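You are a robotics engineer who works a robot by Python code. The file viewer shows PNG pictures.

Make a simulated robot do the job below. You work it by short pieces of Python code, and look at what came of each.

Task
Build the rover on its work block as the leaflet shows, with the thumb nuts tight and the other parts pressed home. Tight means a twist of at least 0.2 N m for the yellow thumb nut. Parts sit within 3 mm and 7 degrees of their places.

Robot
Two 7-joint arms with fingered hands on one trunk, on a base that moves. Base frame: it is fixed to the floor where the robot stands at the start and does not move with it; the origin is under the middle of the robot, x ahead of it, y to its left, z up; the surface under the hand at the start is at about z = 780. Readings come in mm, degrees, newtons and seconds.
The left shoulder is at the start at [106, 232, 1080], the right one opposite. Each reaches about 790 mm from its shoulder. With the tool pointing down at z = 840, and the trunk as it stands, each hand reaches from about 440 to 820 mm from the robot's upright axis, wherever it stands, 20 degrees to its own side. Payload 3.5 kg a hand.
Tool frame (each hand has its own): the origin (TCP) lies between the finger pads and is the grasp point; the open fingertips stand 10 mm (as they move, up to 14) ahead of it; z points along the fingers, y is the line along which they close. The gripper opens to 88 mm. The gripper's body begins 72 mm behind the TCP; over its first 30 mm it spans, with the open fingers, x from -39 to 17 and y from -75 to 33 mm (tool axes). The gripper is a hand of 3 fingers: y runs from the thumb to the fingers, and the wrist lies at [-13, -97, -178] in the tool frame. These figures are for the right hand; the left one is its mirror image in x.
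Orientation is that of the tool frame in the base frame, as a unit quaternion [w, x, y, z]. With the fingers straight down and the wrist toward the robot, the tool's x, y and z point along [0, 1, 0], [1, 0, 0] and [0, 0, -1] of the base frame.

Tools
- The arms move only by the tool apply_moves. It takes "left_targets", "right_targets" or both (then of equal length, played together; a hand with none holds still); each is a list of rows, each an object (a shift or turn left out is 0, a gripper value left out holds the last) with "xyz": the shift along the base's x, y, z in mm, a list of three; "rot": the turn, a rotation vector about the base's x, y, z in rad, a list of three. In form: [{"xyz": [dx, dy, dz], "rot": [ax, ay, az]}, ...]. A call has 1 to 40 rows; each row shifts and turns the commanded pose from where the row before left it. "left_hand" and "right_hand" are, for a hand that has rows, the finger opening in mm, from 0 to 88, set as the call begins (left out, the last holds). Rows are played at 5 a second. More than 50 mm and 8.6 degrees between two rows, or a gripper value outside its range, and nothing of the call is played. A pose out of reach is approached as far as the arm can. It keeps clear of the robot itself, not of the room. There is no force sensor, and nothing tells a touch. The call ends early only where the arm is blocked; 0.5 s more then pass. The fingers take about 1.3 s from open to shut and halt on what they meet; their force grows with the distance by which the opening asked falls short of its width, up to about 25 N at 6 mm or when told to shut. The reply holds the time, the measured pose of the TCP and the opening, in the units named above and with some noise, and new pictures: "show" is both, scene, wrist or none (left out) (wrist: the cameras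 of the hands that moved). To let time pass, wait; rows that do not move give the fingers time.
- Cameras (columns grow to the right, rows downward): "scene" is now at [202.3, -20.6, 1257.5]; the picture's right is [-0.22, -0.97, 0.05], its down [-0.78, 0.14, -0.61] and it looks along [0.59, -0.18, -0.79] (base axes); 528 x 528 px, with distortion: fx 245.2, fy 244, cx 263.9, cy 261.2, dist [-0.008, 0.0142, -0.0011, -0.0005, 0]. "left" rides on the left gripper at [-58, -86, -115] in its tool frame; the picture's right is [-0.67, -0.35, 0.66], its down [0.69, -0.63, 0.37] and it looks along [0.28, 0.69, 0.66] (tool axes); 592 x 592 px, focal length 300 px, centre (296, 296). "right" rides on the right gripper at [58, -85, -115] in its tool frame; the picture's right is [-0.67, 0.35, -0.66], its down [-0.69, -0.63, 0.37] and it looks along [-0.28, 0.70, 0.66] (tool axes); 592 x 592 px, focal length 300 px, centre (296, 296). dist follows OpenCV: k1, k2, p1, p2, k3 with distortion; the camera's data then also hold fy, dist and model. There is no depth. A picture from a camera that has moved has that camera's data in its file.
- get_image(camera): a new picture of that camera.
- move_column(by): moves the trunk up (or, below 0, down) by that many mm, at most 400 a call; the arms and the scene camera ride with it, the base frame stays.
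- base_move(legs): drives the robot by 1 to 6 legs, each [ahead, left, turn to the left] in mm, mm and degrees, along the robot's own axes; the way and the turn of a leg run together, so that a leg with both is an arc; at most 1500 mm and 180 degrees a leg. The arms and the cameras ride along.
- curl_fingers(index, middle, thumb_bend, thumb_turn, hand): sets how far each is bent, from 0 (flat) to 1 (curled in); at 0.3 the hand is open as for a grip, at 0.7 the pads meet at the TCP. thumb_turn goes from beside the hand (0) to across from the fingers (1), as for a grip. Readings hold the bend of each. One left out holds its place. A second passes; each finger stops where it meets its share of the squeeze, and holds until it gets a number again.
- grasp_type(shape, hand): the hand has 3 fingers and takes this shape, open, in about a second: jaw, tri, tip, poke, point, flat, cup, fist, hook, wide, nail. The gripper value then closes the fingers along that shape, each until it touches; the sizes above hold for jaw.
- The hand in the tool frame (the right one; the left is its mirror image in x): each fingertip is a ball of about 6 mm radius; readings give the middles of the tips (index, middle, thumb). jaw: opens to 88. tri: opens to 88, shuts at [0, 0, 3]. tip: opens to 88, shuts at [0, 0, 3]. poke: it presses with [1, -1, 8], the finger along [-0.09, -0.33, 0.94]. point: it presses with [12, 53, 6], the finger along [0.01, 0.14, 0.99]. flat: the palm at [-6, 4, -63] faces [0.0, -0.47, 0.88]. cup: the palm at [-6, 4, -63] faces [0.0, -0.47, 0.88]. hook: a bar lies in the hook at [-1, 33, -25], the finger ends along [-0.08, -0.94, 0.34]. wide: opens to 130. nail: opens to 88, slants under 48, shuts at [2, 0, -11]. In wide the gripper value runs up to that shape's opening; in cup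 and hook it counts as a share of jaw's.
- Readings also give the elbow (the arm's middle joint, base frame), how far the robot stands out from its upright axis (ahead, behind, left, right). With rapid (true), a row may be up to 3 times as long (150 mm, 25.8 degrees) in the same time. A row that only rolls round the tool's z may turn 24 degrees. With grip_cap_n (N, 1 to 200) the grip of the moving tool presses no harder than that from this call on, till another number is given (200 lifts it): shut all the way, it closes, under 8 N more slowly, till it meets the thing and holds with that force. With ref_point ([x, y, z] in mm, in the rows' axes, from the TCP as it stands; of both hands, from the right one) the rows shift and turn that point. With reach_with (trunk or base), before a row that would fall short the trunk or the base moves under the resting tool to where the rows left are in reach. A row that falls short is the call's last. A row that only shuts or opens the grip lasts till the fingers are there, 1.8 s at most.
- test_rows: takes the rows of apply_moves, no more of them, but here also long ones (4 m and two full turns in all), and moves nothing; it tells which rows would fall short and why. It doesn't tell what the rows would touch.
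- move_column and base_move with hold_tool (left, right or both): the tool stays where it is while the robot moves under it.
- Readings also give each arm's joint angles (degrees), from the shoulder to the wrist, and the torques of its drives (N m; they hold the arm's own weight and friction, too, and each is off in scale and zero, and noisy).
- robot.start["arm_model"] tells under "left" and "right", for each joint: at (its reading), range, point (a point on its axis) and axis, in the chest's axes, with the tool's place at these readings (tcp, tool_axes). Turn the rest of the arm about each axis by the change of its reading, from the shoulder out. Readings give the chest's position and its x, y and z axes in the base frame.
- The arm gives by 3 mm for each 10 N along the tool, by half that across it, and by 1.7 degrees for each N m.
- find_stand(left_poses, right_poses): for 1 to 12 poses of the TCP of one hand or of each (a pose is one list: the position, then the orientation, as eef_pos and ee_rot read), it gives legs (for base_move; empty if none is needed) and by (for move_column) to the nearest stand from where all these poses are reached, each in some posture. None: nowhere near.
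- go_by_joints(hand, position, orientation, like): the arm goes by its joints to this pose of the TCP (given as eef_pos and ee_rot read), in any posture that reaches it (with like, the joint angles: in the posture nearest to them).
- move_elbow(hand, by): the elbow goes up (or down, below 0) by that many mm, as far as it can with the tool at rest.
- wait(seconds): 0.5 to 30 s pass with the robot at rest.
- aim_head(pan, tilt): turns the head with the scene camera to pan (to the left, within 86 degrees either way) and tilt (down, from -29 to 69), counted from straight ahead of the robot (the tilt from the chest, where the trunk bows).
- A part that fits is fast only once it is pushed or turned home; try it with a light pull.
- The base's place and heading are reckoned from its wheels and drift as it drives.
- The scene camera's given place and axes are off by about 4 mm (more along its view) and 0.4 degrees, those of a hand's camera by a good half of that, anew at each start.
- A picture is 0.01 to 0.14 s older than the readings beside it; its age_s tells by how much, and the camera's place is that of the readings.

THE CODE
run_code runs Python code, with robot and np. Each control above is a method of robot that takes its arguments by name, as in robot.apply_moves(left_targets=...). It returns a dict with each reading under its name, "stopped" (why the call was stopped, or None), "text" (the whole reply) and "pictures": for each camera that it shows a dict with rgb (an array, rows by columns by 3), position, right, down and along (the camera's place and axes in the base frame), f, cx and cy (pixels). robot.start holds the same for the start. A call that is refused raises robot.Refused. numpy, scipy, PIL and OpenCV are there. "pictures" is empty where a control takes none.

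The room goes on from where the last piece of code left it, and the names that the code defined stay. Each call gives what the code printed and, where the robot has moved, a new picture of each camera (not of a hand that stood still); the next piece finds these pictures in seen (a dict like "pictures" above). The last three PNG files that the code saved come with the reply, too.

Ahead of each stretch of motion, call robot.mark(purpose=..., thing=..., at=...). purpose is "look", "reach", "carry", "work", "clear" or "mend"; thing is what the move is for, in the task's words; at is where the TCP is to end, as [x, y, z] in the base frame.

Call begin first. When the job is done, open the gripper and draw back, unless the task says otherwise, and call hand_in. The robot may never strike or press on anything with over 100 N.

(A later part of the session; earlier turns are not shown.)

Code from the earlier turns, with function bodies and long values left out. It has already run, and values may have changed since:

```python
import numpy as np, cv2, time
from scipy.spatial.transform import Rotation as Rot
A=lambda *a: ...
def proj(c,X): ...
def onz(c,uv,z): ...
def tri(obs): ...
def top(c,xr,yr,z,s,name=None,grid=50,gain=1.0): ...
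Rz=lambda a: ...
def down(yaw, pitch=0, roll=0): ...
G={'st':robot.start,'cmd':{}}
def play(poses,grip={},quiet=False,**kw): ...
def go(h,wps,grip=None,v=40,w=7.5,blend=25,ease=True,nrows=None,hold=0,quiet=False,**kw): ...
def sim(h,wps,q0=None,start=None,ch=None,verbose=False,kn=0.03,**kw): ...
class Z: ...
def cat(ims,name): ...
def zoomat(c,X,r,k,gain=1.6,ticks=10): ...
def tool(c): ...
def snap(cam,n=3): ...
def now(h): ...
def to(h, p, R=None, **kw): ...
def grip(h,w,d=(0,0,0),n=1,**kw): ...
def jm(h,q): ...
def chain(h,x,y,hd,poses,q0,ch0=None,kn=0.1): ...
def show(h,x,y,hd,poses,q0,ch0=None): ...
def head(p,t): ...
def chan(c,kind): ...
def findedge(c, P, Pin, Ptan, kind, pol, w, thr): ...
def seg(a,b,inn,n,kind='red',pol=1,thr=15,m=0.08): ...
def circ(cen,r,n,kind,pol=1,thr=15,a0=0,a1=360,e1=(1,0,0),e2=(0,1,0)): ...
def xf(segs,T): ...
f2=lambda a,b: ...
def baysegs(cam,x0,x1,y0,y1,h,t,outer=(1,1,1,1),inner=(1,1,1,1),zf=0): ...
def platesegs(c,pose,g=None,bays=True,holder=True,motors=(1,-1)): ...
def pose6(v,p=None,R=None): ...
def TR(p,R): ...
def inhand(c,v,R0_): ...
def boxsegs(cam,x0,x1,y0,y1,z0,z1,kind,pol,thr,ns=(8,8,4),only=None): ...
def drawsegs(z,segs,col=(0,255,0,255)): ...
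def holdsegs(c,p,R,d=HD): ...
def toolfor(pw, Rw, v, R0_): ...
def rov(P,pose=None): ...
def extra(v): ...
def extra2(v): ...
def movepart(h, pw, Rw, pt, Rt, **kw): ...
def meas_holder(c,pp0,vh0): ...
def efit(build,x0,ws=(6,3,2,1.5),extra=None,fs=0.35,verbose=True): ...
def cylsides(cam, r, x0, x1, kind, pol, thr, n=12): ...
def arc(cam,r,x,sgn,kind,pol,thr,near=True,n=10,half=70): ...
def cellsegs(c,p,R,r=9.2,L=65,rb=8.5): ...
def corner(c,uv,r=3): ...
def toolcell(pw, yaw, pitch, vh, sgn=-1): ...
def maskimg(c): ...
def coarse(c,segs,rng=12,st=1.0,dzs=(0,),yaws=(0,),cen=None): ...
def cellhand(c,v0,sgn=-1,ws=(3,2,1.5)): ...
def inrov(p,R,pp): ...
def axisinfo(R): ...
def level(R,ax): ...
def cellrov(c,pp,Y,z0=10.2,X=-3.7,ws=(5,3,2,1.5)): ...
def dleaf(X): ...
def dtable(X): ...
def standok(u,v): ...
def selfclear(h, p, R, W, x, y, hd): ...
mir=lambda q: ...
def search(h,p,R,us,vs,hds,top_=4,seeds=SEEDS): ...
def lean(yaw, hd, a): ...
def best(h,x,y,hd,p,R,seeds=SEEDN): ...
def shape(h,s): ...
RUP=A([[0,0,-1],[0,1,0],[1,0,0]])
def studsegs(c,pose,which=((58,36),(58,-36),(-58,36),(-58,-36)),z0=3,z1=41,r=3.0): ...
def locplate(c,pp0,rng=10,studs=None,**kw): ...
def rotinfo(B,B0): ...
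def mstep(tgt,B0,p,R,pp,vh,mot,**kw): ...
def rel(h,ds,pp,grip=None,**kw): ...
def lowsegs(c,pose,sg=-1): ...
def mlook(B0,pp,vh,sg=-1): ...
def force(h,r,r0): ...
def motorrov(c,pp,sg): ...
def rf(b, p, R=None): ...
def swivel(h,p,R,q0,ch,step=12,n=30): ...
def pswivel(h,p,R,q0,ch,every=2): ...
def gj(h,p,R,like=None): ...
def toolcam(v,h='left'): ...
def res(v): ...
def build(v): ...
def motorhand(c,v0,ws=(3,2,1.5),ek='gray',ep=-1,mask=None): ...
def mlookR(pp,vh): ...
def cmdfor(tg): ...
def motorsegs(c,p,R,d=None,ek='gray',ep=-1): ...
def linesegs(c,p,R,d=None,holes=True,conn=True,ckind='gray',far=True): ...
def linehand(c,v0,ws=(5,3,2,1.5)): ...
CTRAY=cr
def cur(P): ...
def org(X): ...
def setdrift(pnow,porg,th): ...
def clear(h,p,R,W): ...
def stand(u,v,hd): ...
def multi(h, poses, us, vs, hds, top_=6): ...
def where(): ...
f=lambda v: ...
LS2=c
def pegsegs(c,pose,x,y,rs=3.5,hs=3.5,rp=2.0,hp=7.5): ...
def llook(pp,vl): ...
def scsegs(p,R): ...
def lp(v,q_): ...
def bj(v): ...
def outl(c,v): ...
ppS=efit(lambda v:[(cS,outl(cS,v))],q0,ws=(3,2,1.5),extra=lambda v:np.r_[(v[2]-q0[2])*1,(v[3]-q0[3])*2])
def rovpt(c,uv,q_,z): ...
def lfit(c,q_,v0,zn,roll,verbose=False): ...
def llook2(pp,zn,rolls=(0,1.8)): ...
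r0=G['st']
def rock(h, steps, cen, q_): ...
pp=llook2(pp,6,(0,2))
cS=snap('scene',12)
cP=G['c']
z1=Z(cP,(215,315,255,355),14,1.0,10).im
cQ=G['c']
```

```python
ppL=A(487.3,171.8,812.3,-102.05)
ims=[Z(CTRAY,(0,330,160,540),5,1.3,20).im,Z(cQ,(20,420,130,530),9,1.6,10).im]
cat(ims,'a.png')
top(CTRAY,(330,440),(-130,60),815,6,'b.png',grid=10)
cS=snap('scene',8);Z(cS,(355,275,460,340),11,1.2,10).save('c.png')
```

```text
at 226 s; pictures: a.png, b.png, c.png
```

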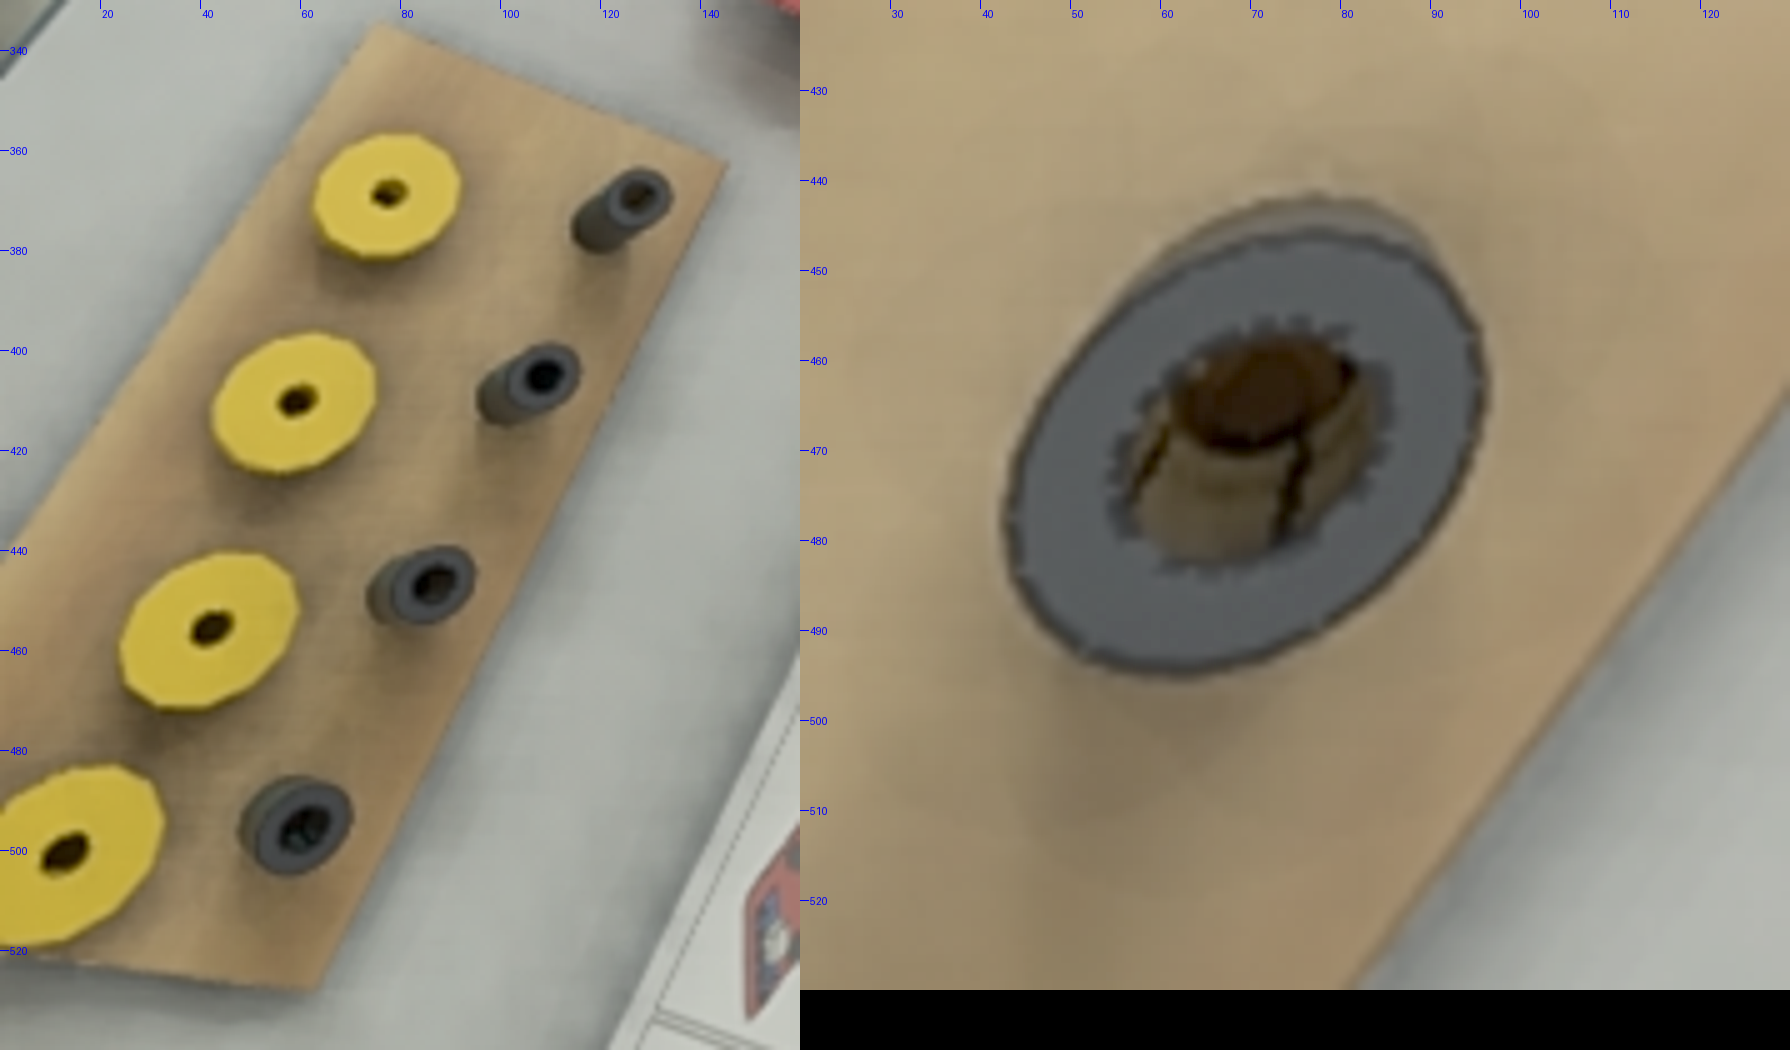

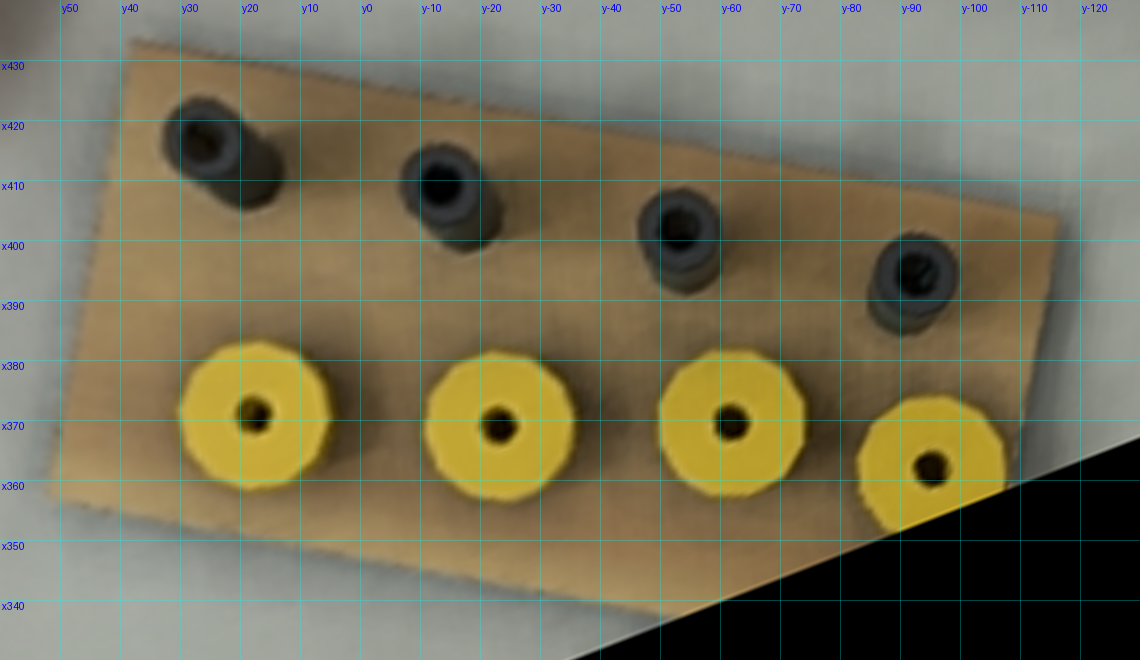

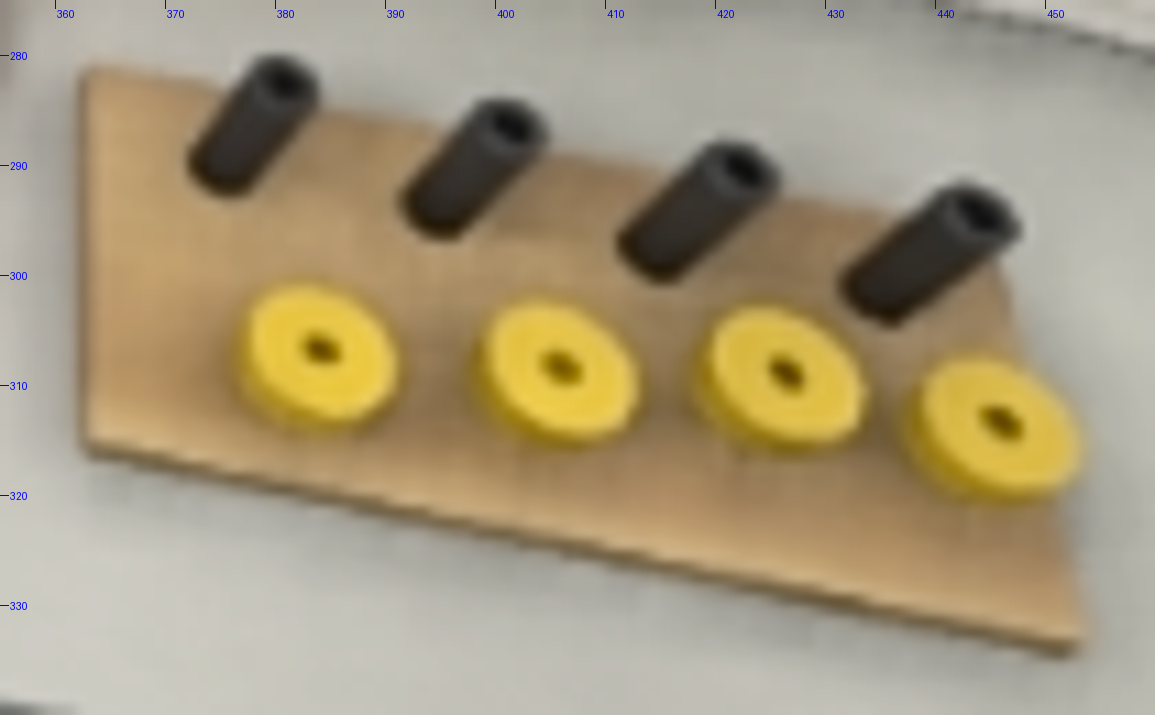

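```python
RUPm=RUP
def vcyl(c,p,R,r,h,kind='gray',pol=-1,thr=10,topc=True,botc=True,sides=True,ri=None,zs=None):
    # vertical cylinder: p = centre of the BOTTOM face, axis R[:,2]
    cam=R.T@(c['position']-A(p));a=np.degrees(np.arctan2(cam[1],cam[0]));D=np.hypot(cam[0],cam[1]);S=[]
    half=np.degrees(np.arccos(min(0.999,r/max(D,r+1e-3))))
    if topc: S.append(circ((0,0,h),r,14,kind,pol,thr,a+half+8,a+360-half))
    if botc: S.append(circ((0,0,0),r,9,kind,pol,thr,a-half+12,a+half))
    if sides:
        z0,z1=zs or (0,h)
        for sg in (1,-1):
            t=np.radians(a+sg*half);o=r*A(np.cos(t),np.sin(t),0);S.append(seg(o+A(0,0,z0),o+A(0,0,z1),-o/r,8,kind,pol,thr))
    if ri: S.append(circ((0,0,h),ri,10,'gray',-1,8))
    return xf(S,TR(A(p),R))
for k in (CTRAY,cQ,LS2): k['mask']=[]
I3=np.eye(3)
print(tri([(CTRAY,(127.3,369)),(cQ,(69.5,469.5))]))
b=lambda v:[(k,vcyl(k,(v[0],v[1],v[2]-v[4]),I3,v[3],v[4],ri=v[5],botc=k is CTRAY,sides=k is CTRAY)) for k in (CTRAY,cQ)]
v=efit(b,A(416,26,815,7,30,3.5),ws=(5,3,2,1.5))
SP=[]
for uv in [(127.3,369),(108.6,405.3),(86.5,446.6),(60.5,495.5)]:
    X=onz(CTRAY,A(uv),v[2]);w=efit(lambda w:[(CTRAY,vcyl(CTRAY,(w[0],w[1],v[2]-v[4]),I3,v[3],v[4],ri=v[5],botc=False,sides=False))],X[:2],ws=(2,1.5));SP.append(w)
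cat([(lambda z:(drawsegs(z,s),z.im)[1])(zoomat(k,(v[0],v[1],v[2]-10),r_,kk,1.5,10)) for (k,s),r_,kk in zip(b(v),(20,40),(18,9))],'a.png')
```

```text
(array([414.48,  26.26, 818.29]), [0.9, 2.9])
fit [417.19  26.29 814.51   6.7   32.8    3.96] n 54 / 73 med 0.1 sd [0.07 0.07 0.48 0.08 0.82 0.09]
fit [417.01  26.39] n 23 / 24 med 0.11 sd [0.11 0.12]
fit [409.56 -13.28] n 24 / 24 med 0.18 sd [0.11 0.11]
fit [402.11 -53.09] n 24 / 24 med 0.19 sd [0.1  0.11]
fit [394.55 -93.05] n 24 / 24 med 0.17 sd [0.09 0.09]
at 226 s; pictures: a.png
```

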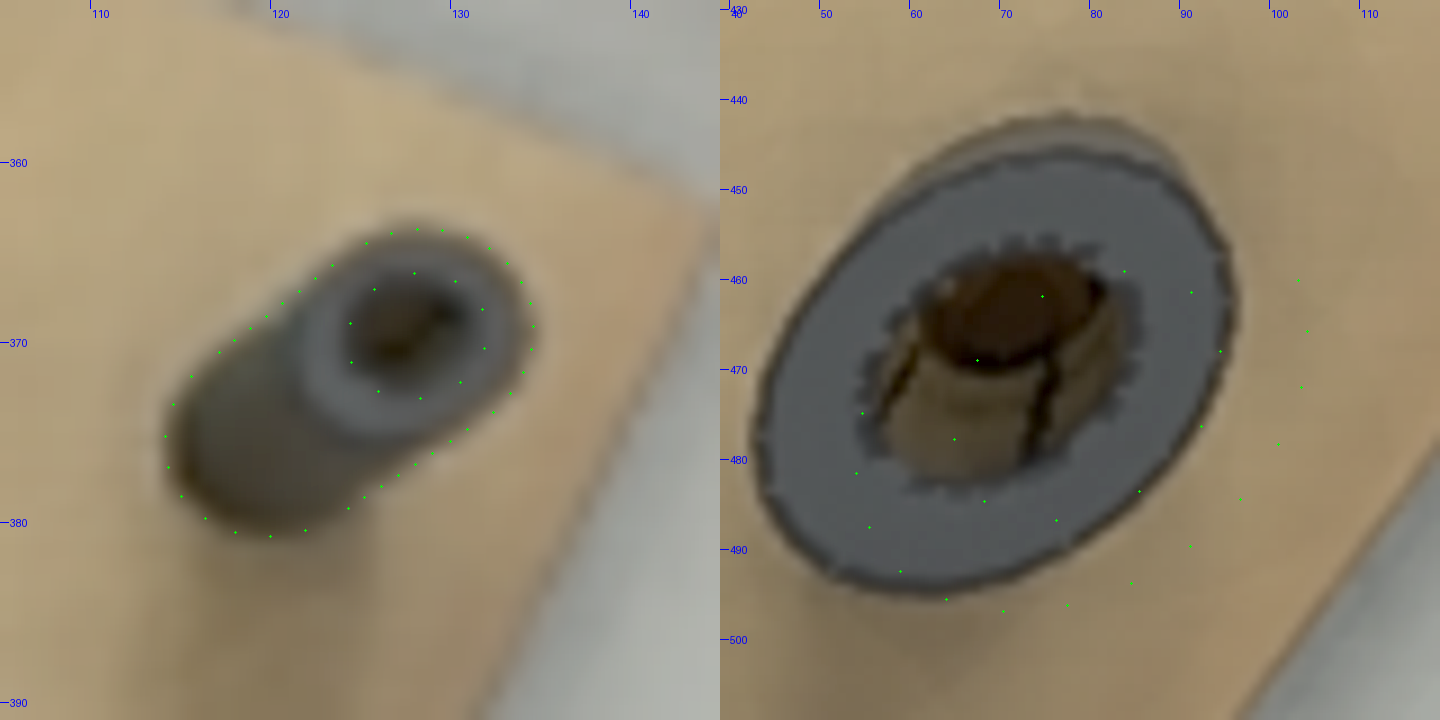

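```python
w=efit(lambda w:[(cQ,vcyl(cQ,(w[0],w[1],815-31),I3,w[2],31,botc=False,sides=False))],A(414.3,26.3,6.6),ws=(5,3,2,1.5))
SP=[A(s[0]-2.5,s[1]) for s in SP]
robot.mark(purpose='clear',thing='line sensor',at=[469,93,880])
pc,Rc=G['cmd']['right']
play({'right':[(pc+A(0,0,-1.5),Rc)]*3},{'right':28})
RS=down(78)
robot.mark(purpose='reach',thing='spacer',at=[414,26,812])
def sptool(xy,z,R=None):
    R=RS if R is None else R;return A(xy[0],xy[1],z)-R@A(-1.5,0.8,0)
wps=[(pc+A(0,0,42),None),(sptool(SP[0],846)+A(14,16,10),RS),(sptool(SP[0],838),RS)]
sim('right',wps)
go('right',wps,v=25,blend=12)
c=snap('right',5);print(G['st']['right_fingertips'])
zoomat(c,(SP[0][0],SP[0][1],805),60,9,1.4,10).save('a.png');CSP=c
```

```text
fit [414.14  26.35   7.01] n 14 / 14 med 0.03 sd [0.03 0.05 0.03]
t=227.3 right p=[470.8  92.4 825.2] ypr=[78.5 -7.4  4. ] err=[ 0.4 -2.4  0.1] rerr=[-0.2  0.2 -0.3] w=25.3 q=[68, 61, -50, 98, 119, -82, -6] stop=None
sim right rows 6 ok True clear leaf/wall/table [ 87. 434. 102.] jointmargin 30 q [ 49.  78. -36. 114. 122. -69. -19.] elbow [ 186. -257. 1021.]
t=229.4 right p=[412.   23.2 838.2] ypr=[77.9  0.4  0.1] err=[-0.9 -2.8  0.2] rerr=[ 0.4 -0.  -0.1] w=29.6 q=[49, 80, -37, 114, 124, -68, -20] stop=None
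[[4.9, 19.9, 3.4], [-8.6, 20.2, 2.5], [-0.4, -21.4, 1.1]]
at 229 s; pictures: scene, right, a.png
```

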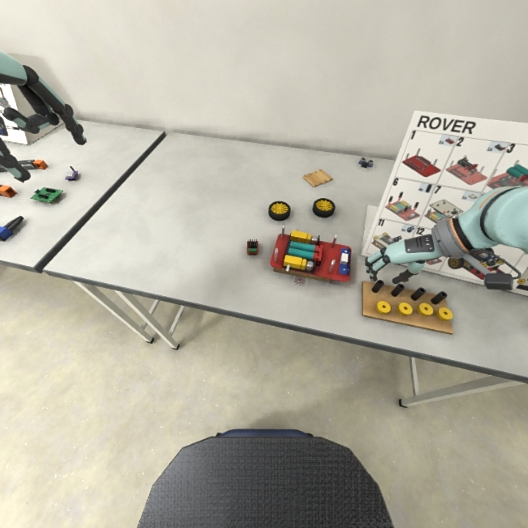

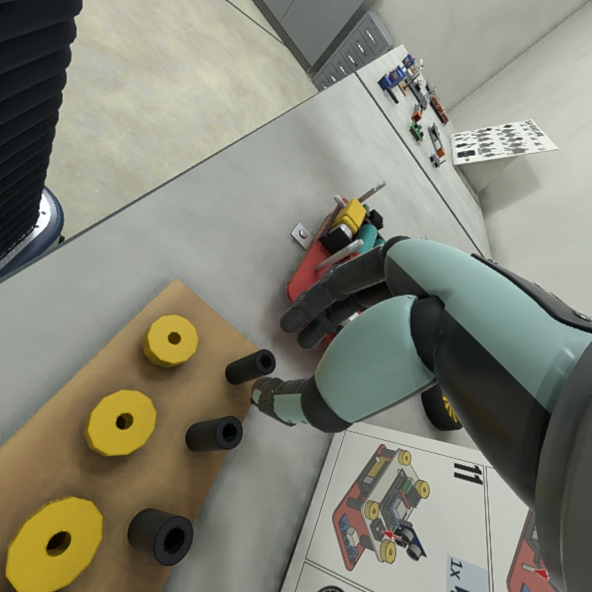

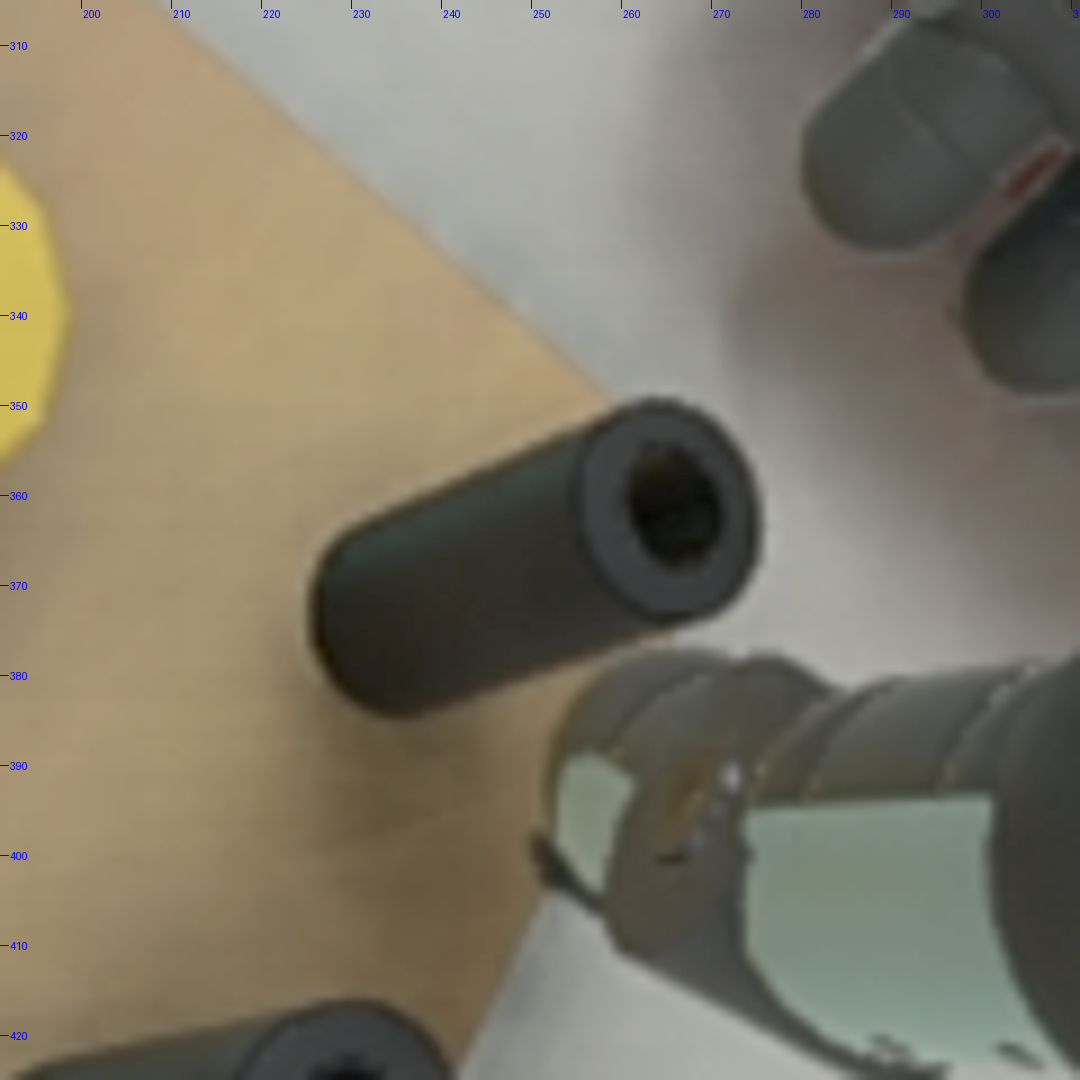

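```python
c['mask']=[]
HJ=[[(592,270),(400,232),(325,270),(278,312),(280,335),(298,350),(312,352),(312,374),(262,375),(249,390),(248,405),(258,414),(330,440),(592,592)]]
c['mask']=HJ
def b(v): return [(c,sum([vcyl(c,(v[3+2*i],v[4+2*i],v[0]-v[2]),I3,v[1],v[2]) for i in range(3)],[]))]
v0=np.r_[815,7,31,np.concatenate([onz(c,A(u),815)[:2] for u in [(265.5,361.5),(229,432),(174,540)]])]
v=efit(b,v0,ws=(5,3,2,1.5),extra=lambda v:np.r_[(v[1]-7)*10])
print(SP)
z=Z(c,(110,330,290,580),4.5,1.3,20);drawsegs(z,b(v)[0][1]);z.save('a.png')
print(np.linalg.norm(v[3:5]-v[5:7]),np.linalg.norm(v[7:9]-v[5:7]))
```

```text
fit [815.64   7.    31.95 416.49  27.33 408.78 -12.79 401.04 -52.87] n 109 / 117 med 0.05 sd [0.66 0.03 0.26 0.4  0.38 0.36 0.17 0.32 0.04]
[array([414.51,  26.39]), array([407.06, -13.28]), array([399.61, -53.09]), array([392.05, -93.05])]
40.85215414527299 40.81946745473833
at 229 s; pictures: a.png
```

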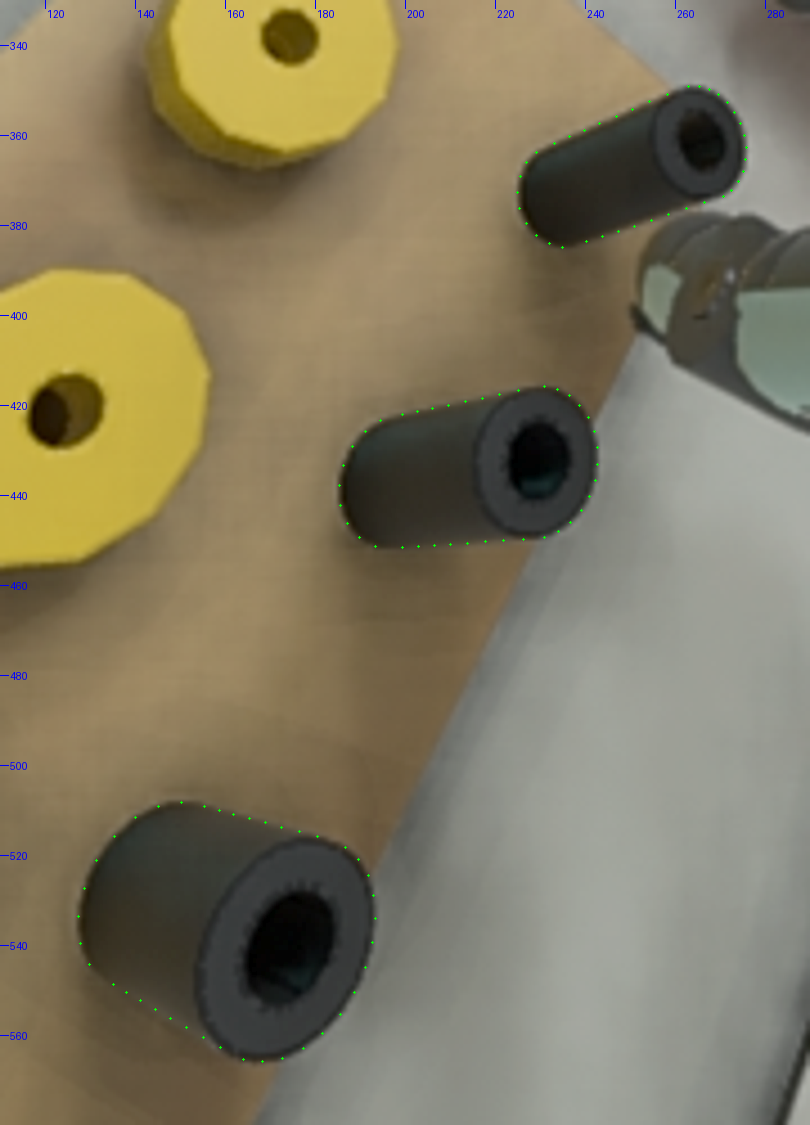

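```python
SD=dict(r=6.97,h=31.8)
SP=[A(416.1,26.9),A(408.4,-13.0),A(400.7,-52.9),A(393,-92.8)];ZS=816.3
to('right',sptool(SP[0],812),RS,v=14,grip=24)
grip('right',0,grip_cap_n=8)
robot.mark(purpose='carry',thing='spacer',at=[float(x) for x in rov((-58,36,32),ppL)])
pc,Rc=G['cmd']['right']
play({'right':[(pc+A(0,0,k),Rc) for k in (5,16)]})
c=snap('right',5);print(G['st']['right_fingertips'])
zoomat(c,tool(c)[0]+A(0,0,-10),55,10,1.6,10).save('a.png')
```

```text
t=230.5 right p=[414.   26.5 811.4] ypr=[78.  -0.1  0.2] err=[-1.4 -2.7 -0.4] rerr=[ 0.4  0.2 -0. ] w=21.2 q=[48, 77, -39, 113, 120, -67, -21] stop=None
t=231.6 right p=[414.2  26.5 811.7] ypr=[78.  -0.1  0.1] err=[-1.2 -2.7 -0.1] rerr=[ 0.3  0.1 -0. ] w=4.6 q=[48, 77, -39, 113, 120, -67, -21] stop=None
tips [[4.7, 11.4, 4.7], [-10.3, 5.0, 3.0], [-0.1, -11.4, 3.5]]
t=232.5 right p=[414.6  27.  828.3] ypr=[78.  -0.1  0.1] err=[-0.7 -2.2  0.5] rerr=[ 0.3  0.1 -0.1] w=3.3 q=[49, 78, -38, 113, 122, -68, -20] stop=None
[[6.2, 11.0, 3.8], [-10.2, 3.5, 1.6], [-2.8, -8.4, 2.2]]
at 232 s; pictures: scene, right, a.png
```

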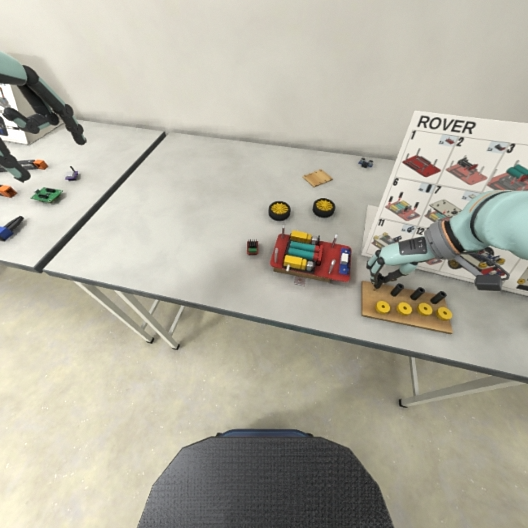

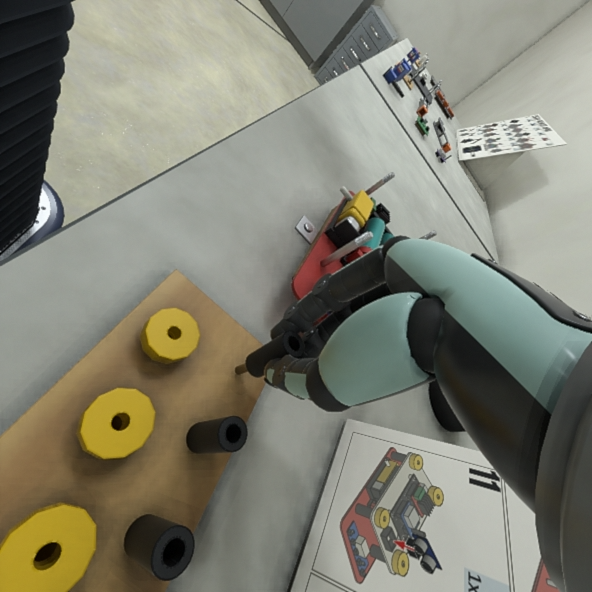

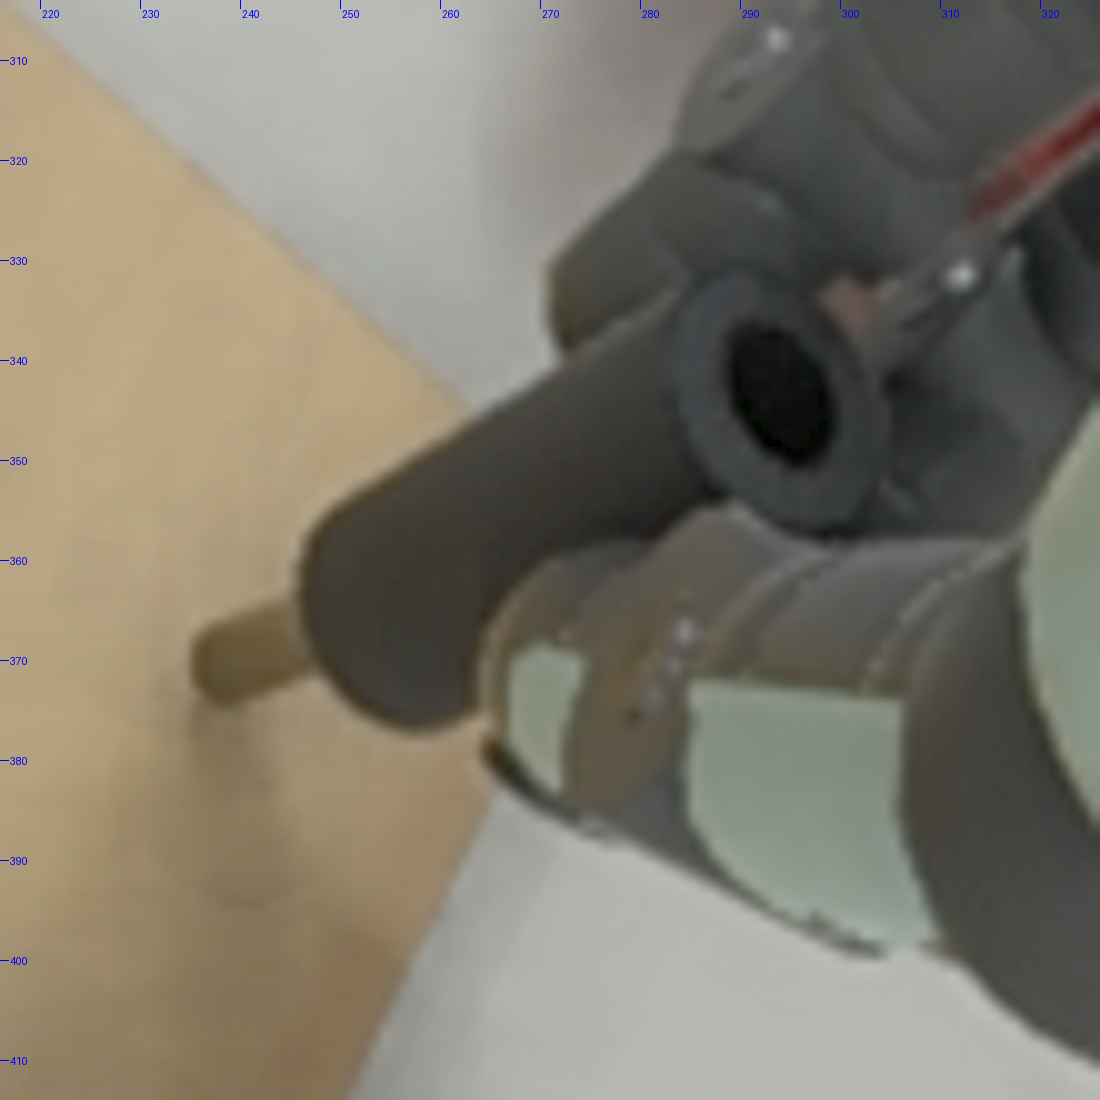

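```python
pc,Rc=G['cmd']['right']
play({'right':[(pc+A(0,0,k),Rc) for k in (8,20,32)]})
c=snap('right',6);print(G['st']['right_fingertips'])
RV0=A([[0,-1,0],[-1,0,0],[0,0,-1]]).T
MSP=[[(592,270),(400,232),(325,270),(283,310),(268,330),(272,343),(284,334),(294,328),(306,343),(304,356),(289,353),(270,358),(262,368),(262,380),(275,392),(330,440),(592,592)]]
def sphand(c,v0,ws=(5,3,2,1.5),zb=None,mask=None):
    # v: bottom centre in the tool frame, tilt about tool x, y
    c2=dict(c);c2['mask']=mask or MSP;v0=A(v0)
    def b(v):
        p,R=inhand(c2,np.r_[v,0],RV0);S=vcyl(c2,p,R,SD['r'],SD['h'],topc=False,zs=(0,20))
        S+=xf([circ((0,0,SD['h']),3.6,12,'gray',-1,6)],TR(p,R));return [(c2,S)]
    v=efit(b,v0,ws=ws,extra=lambda v:np.r_[(v[2]-(zb or v0[2]))*1.0]);return v,b,inhand(c2,np.r_[v,0],RV0)
vs,bb,(p,R)=sphand(c,A(0,0,27.2,5,0))
z=zoomat(c,tool(c)[0]+A(0,0,-10),55,10,1.6,10);drawsegs(z,bb(vs)[0][1]);z.save('a.png')
```

```text
t=233.4 right p=[414.3  27.5 860.7] ypr=[78.  -0.2  0.1] err=[-1.  -1.7  0.9] rerr=[ 0.3  0.1 -0. ] w=2.2 q=[52, 81, -37, 115, 126, -71, -17] stop=None
[[6.2, 11.0, 3.8], [-10.2, 3.5, 1.6], [-0.2, -9.1, 3.3]]
fit [-1.26  2.3  27.2   5.13 -3.02] n 29 / 37 med 0.11 sd [0.12 0.18 0.29 0.3  0.25]
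at 233 s; pictures: scene, right, a.png
```

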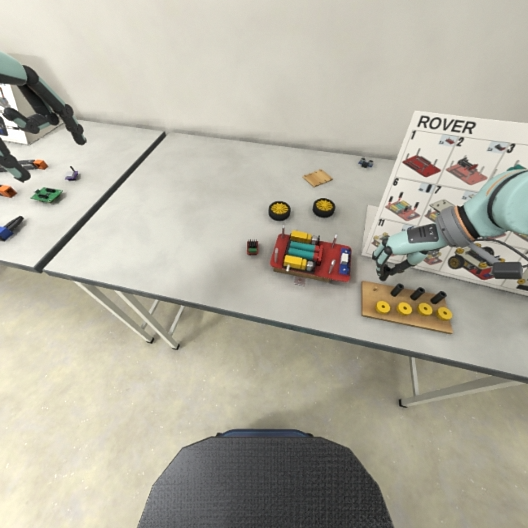

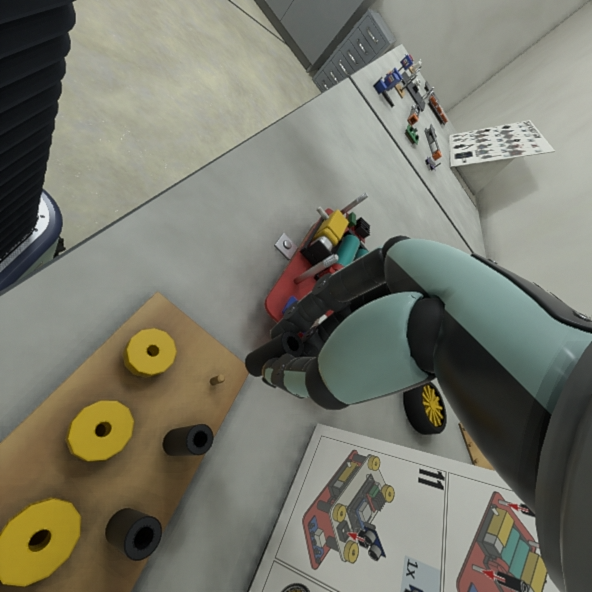

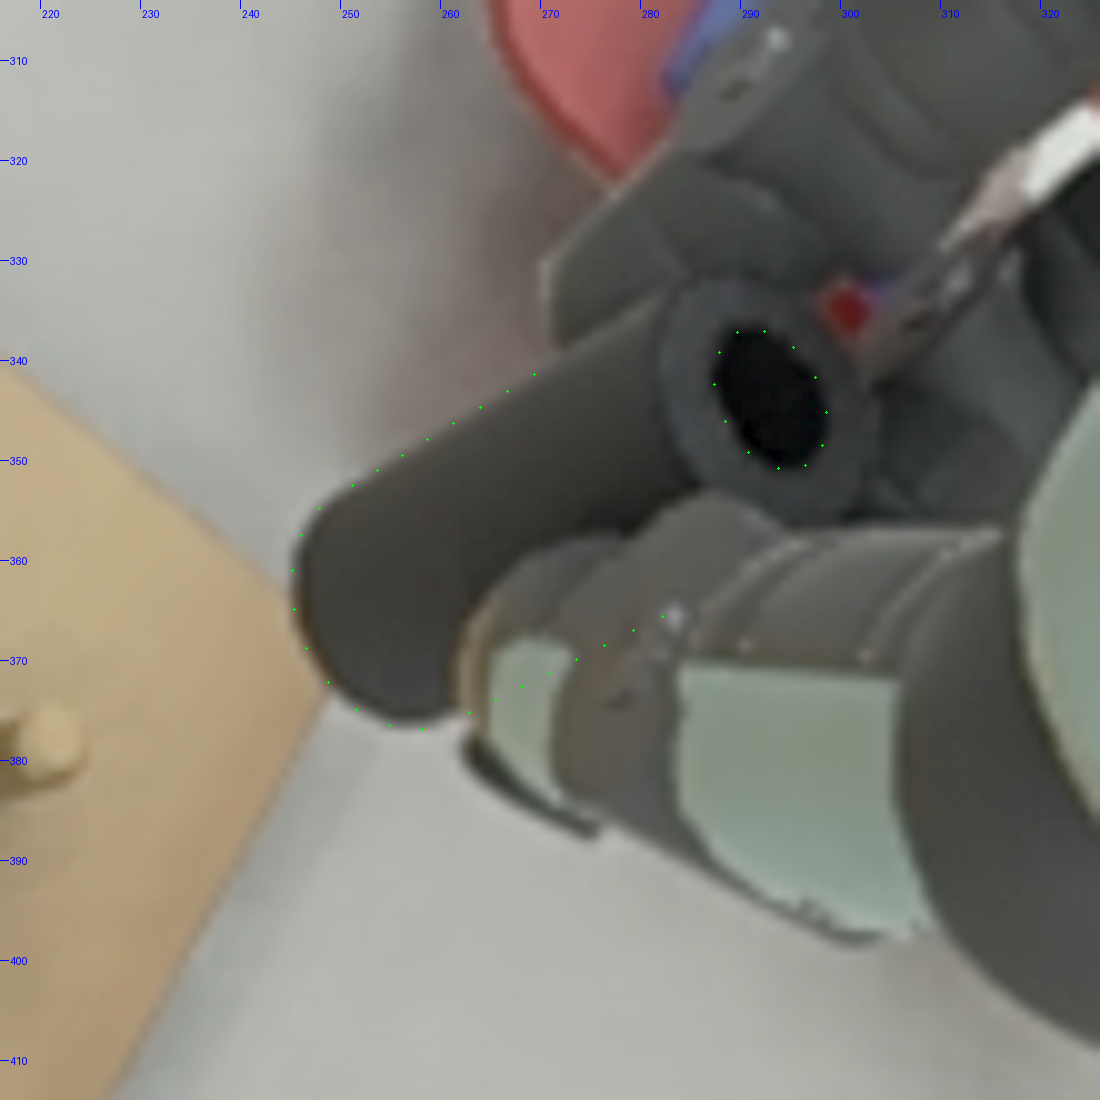

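```python
pp=ppL.copy()
def spgoal(X,Y,z,vs,pp,yaw=78):
    # tool pose that holds the spacer upright with its bottom at rover (X,Y,z)
    Rt=down(yaw)@Rot.from_rotvec(np.radians([vs[3],vs[4],0])).as_matrix().T
    return rov((X,Y,z),pp)-Rt@A(vs[:3]),Rt
pT,RT=spgoal(-58,36,53,vs,pp)
pn,Rn=now('right');pc,Rc=G['cmd']['right'];e=pc-pn
wps=[(A(428,55,898),None),(pT+e+A(-12,-25,14),RT),(pT+e,RT)]
sim('right',wps)
go('right',wps,v=32,blend=18)
c=snap('right',6);cL=snap('left',6);cS=snap('scene',10);print(G['st']['right_fingertips'])
X=rov((-58,36,48),pp)
cat([zoomat(c,X,50,7,1.5,10).im,zoomat(cL,X,28,12.5,1.5,10).im,zoomat(cS,X,22,16,1.3,10).im],'a.png')
```

```text
sim right rows 8 ok True clear leaf/wall/table [121. 401. 138.] jointmargin 30 q [ 79.  42. -46.  80. 117. -80.  -7.] elbow [ 330.  -91. 1001.]
t=236.0 right p=[534.7 216.6 890.8] ypr=[77.9  5.3  3.1] err=[-0.1 -1.4 -0.5] rerr=[0.2 0.1 0.1] w=1.5 q=[80, 44, -49, 81, 119, -78, -7] stop=None
[[6.2, 11.0, 3.8], [-10.2, 3.5, 1.6], [0.0, -8.9, 2.6]]
at 236 s; pictures: scene, right
```

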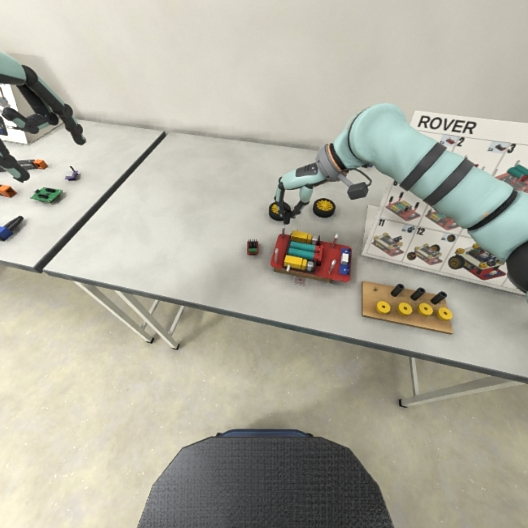

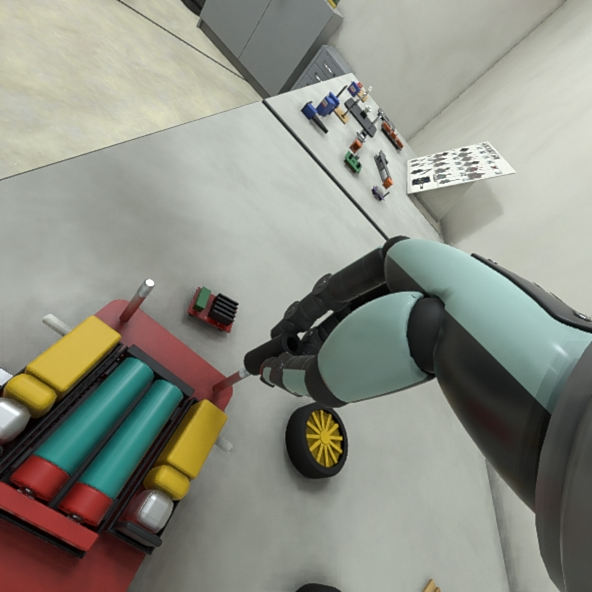

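```python
cat([zoomat(c,X,50,6,1.5,10).im,zoomat(cL,X,28,10.5,1.5,10).im,zoomat(cS,X,22,13.5,1.3,10).im],'a.png')
```

```text
at 236 s; pictures: a.png
```

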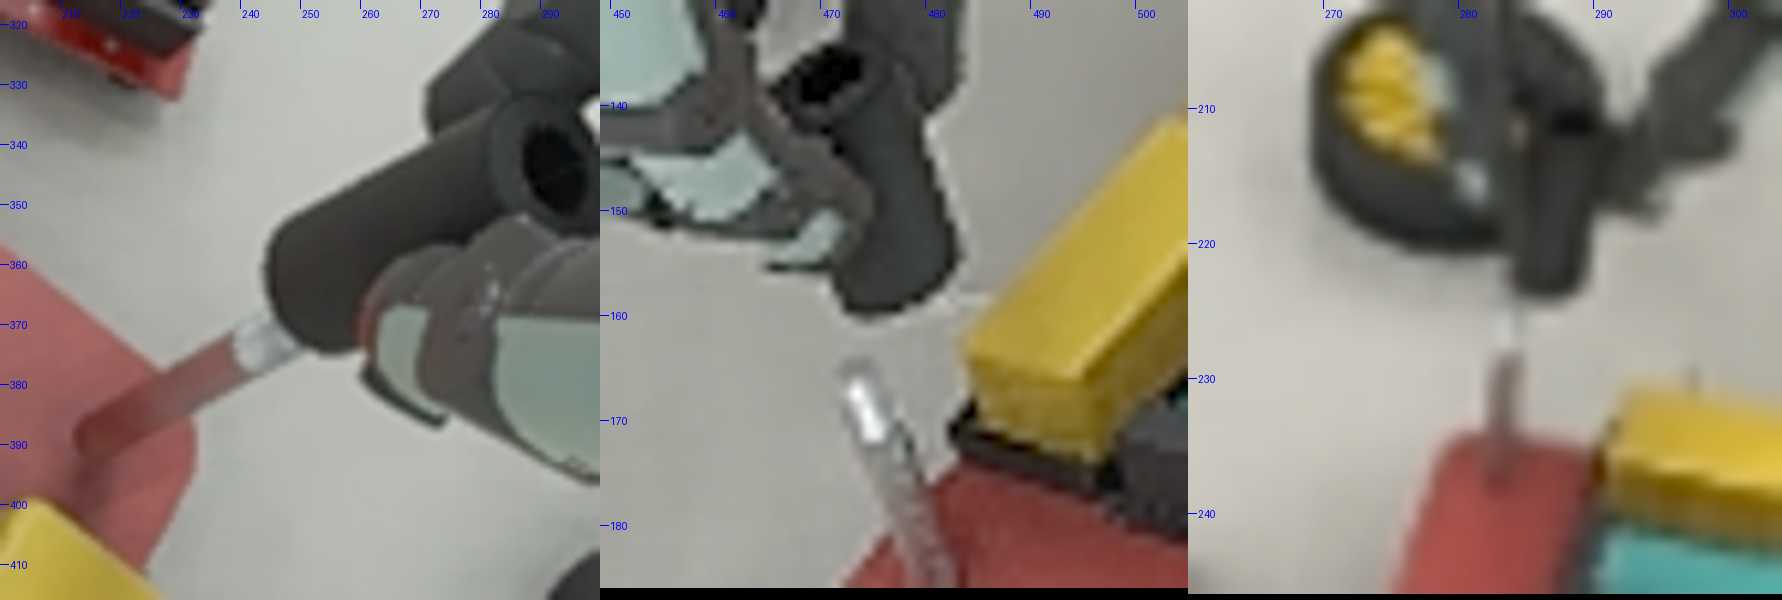

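```python
MSF=[[(592,270),(400,232),(325,270),(283,310),(268,330),(242,355),(246,378),(275,392),(330,440),(592,592)]]
c['mask']=MSF
ppR=locplate(c,pp,6,{},holder=False,motors=())
cL['mask']=[[(440,0),(440,162),(486,162),(500,0)]]
ppLf=locplate(cL,A(486,168,811,-102.3),8,{},holder=False,motors=())
vs,bb,(p,R)=sphand(c,vs);print(inrov(p,R,ppR)[0])
for k,q_ in ((cL,ppLf),(cS,ppS)): print(proj(k,rov(inrov(p,R,ppR)[0],q_)),proj(k,rov((-58,36,44),q_)),proj(k,rov((-58,36,0),q_)),k['position'].round())
z=Z(c,(0,250,300,592),3,1.2,50);drawsegs(z,G['segs'](ppR) if 0 else platesegs(c,ppR,holder=False,motors=())+studsegs(c,ppR),'yellow');drawsegs(z,bb(vs)[0][1]);z.save('a.png')
z=Z(cL,(440,70,592,230),6,1.2,50);drawsegs(z,G['segs'](ppLf),'yellow');z.save('b.png')
```

```text
fit [ 490.92  173.96  811.54 -102.04] n 71 / 204 med 0.25 sd [0.08 0.04 0.11 0.07]
fit [ 489.15  179.14  811.75 -102.41] n 116 / 204 med 0.13 sd [0.28 0.38 0.61 0.05]
fit [-0.21  2.45 27.29  4.03 -1.45] n 30 / 37 med 0.1 sd [0.12 0.18 0.28 0.28 0.24]
[-55.84  32.65  52.34]
[475.53 160.46] [473.77 165.41] [481.85 185.57] [ 302.  477. 1210.]
[284.39 222.64] [283.48 224.11] [282.25 237.45] [ 146.  251. 1256.]
at 236 s; pictures: a.png, b.png
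```

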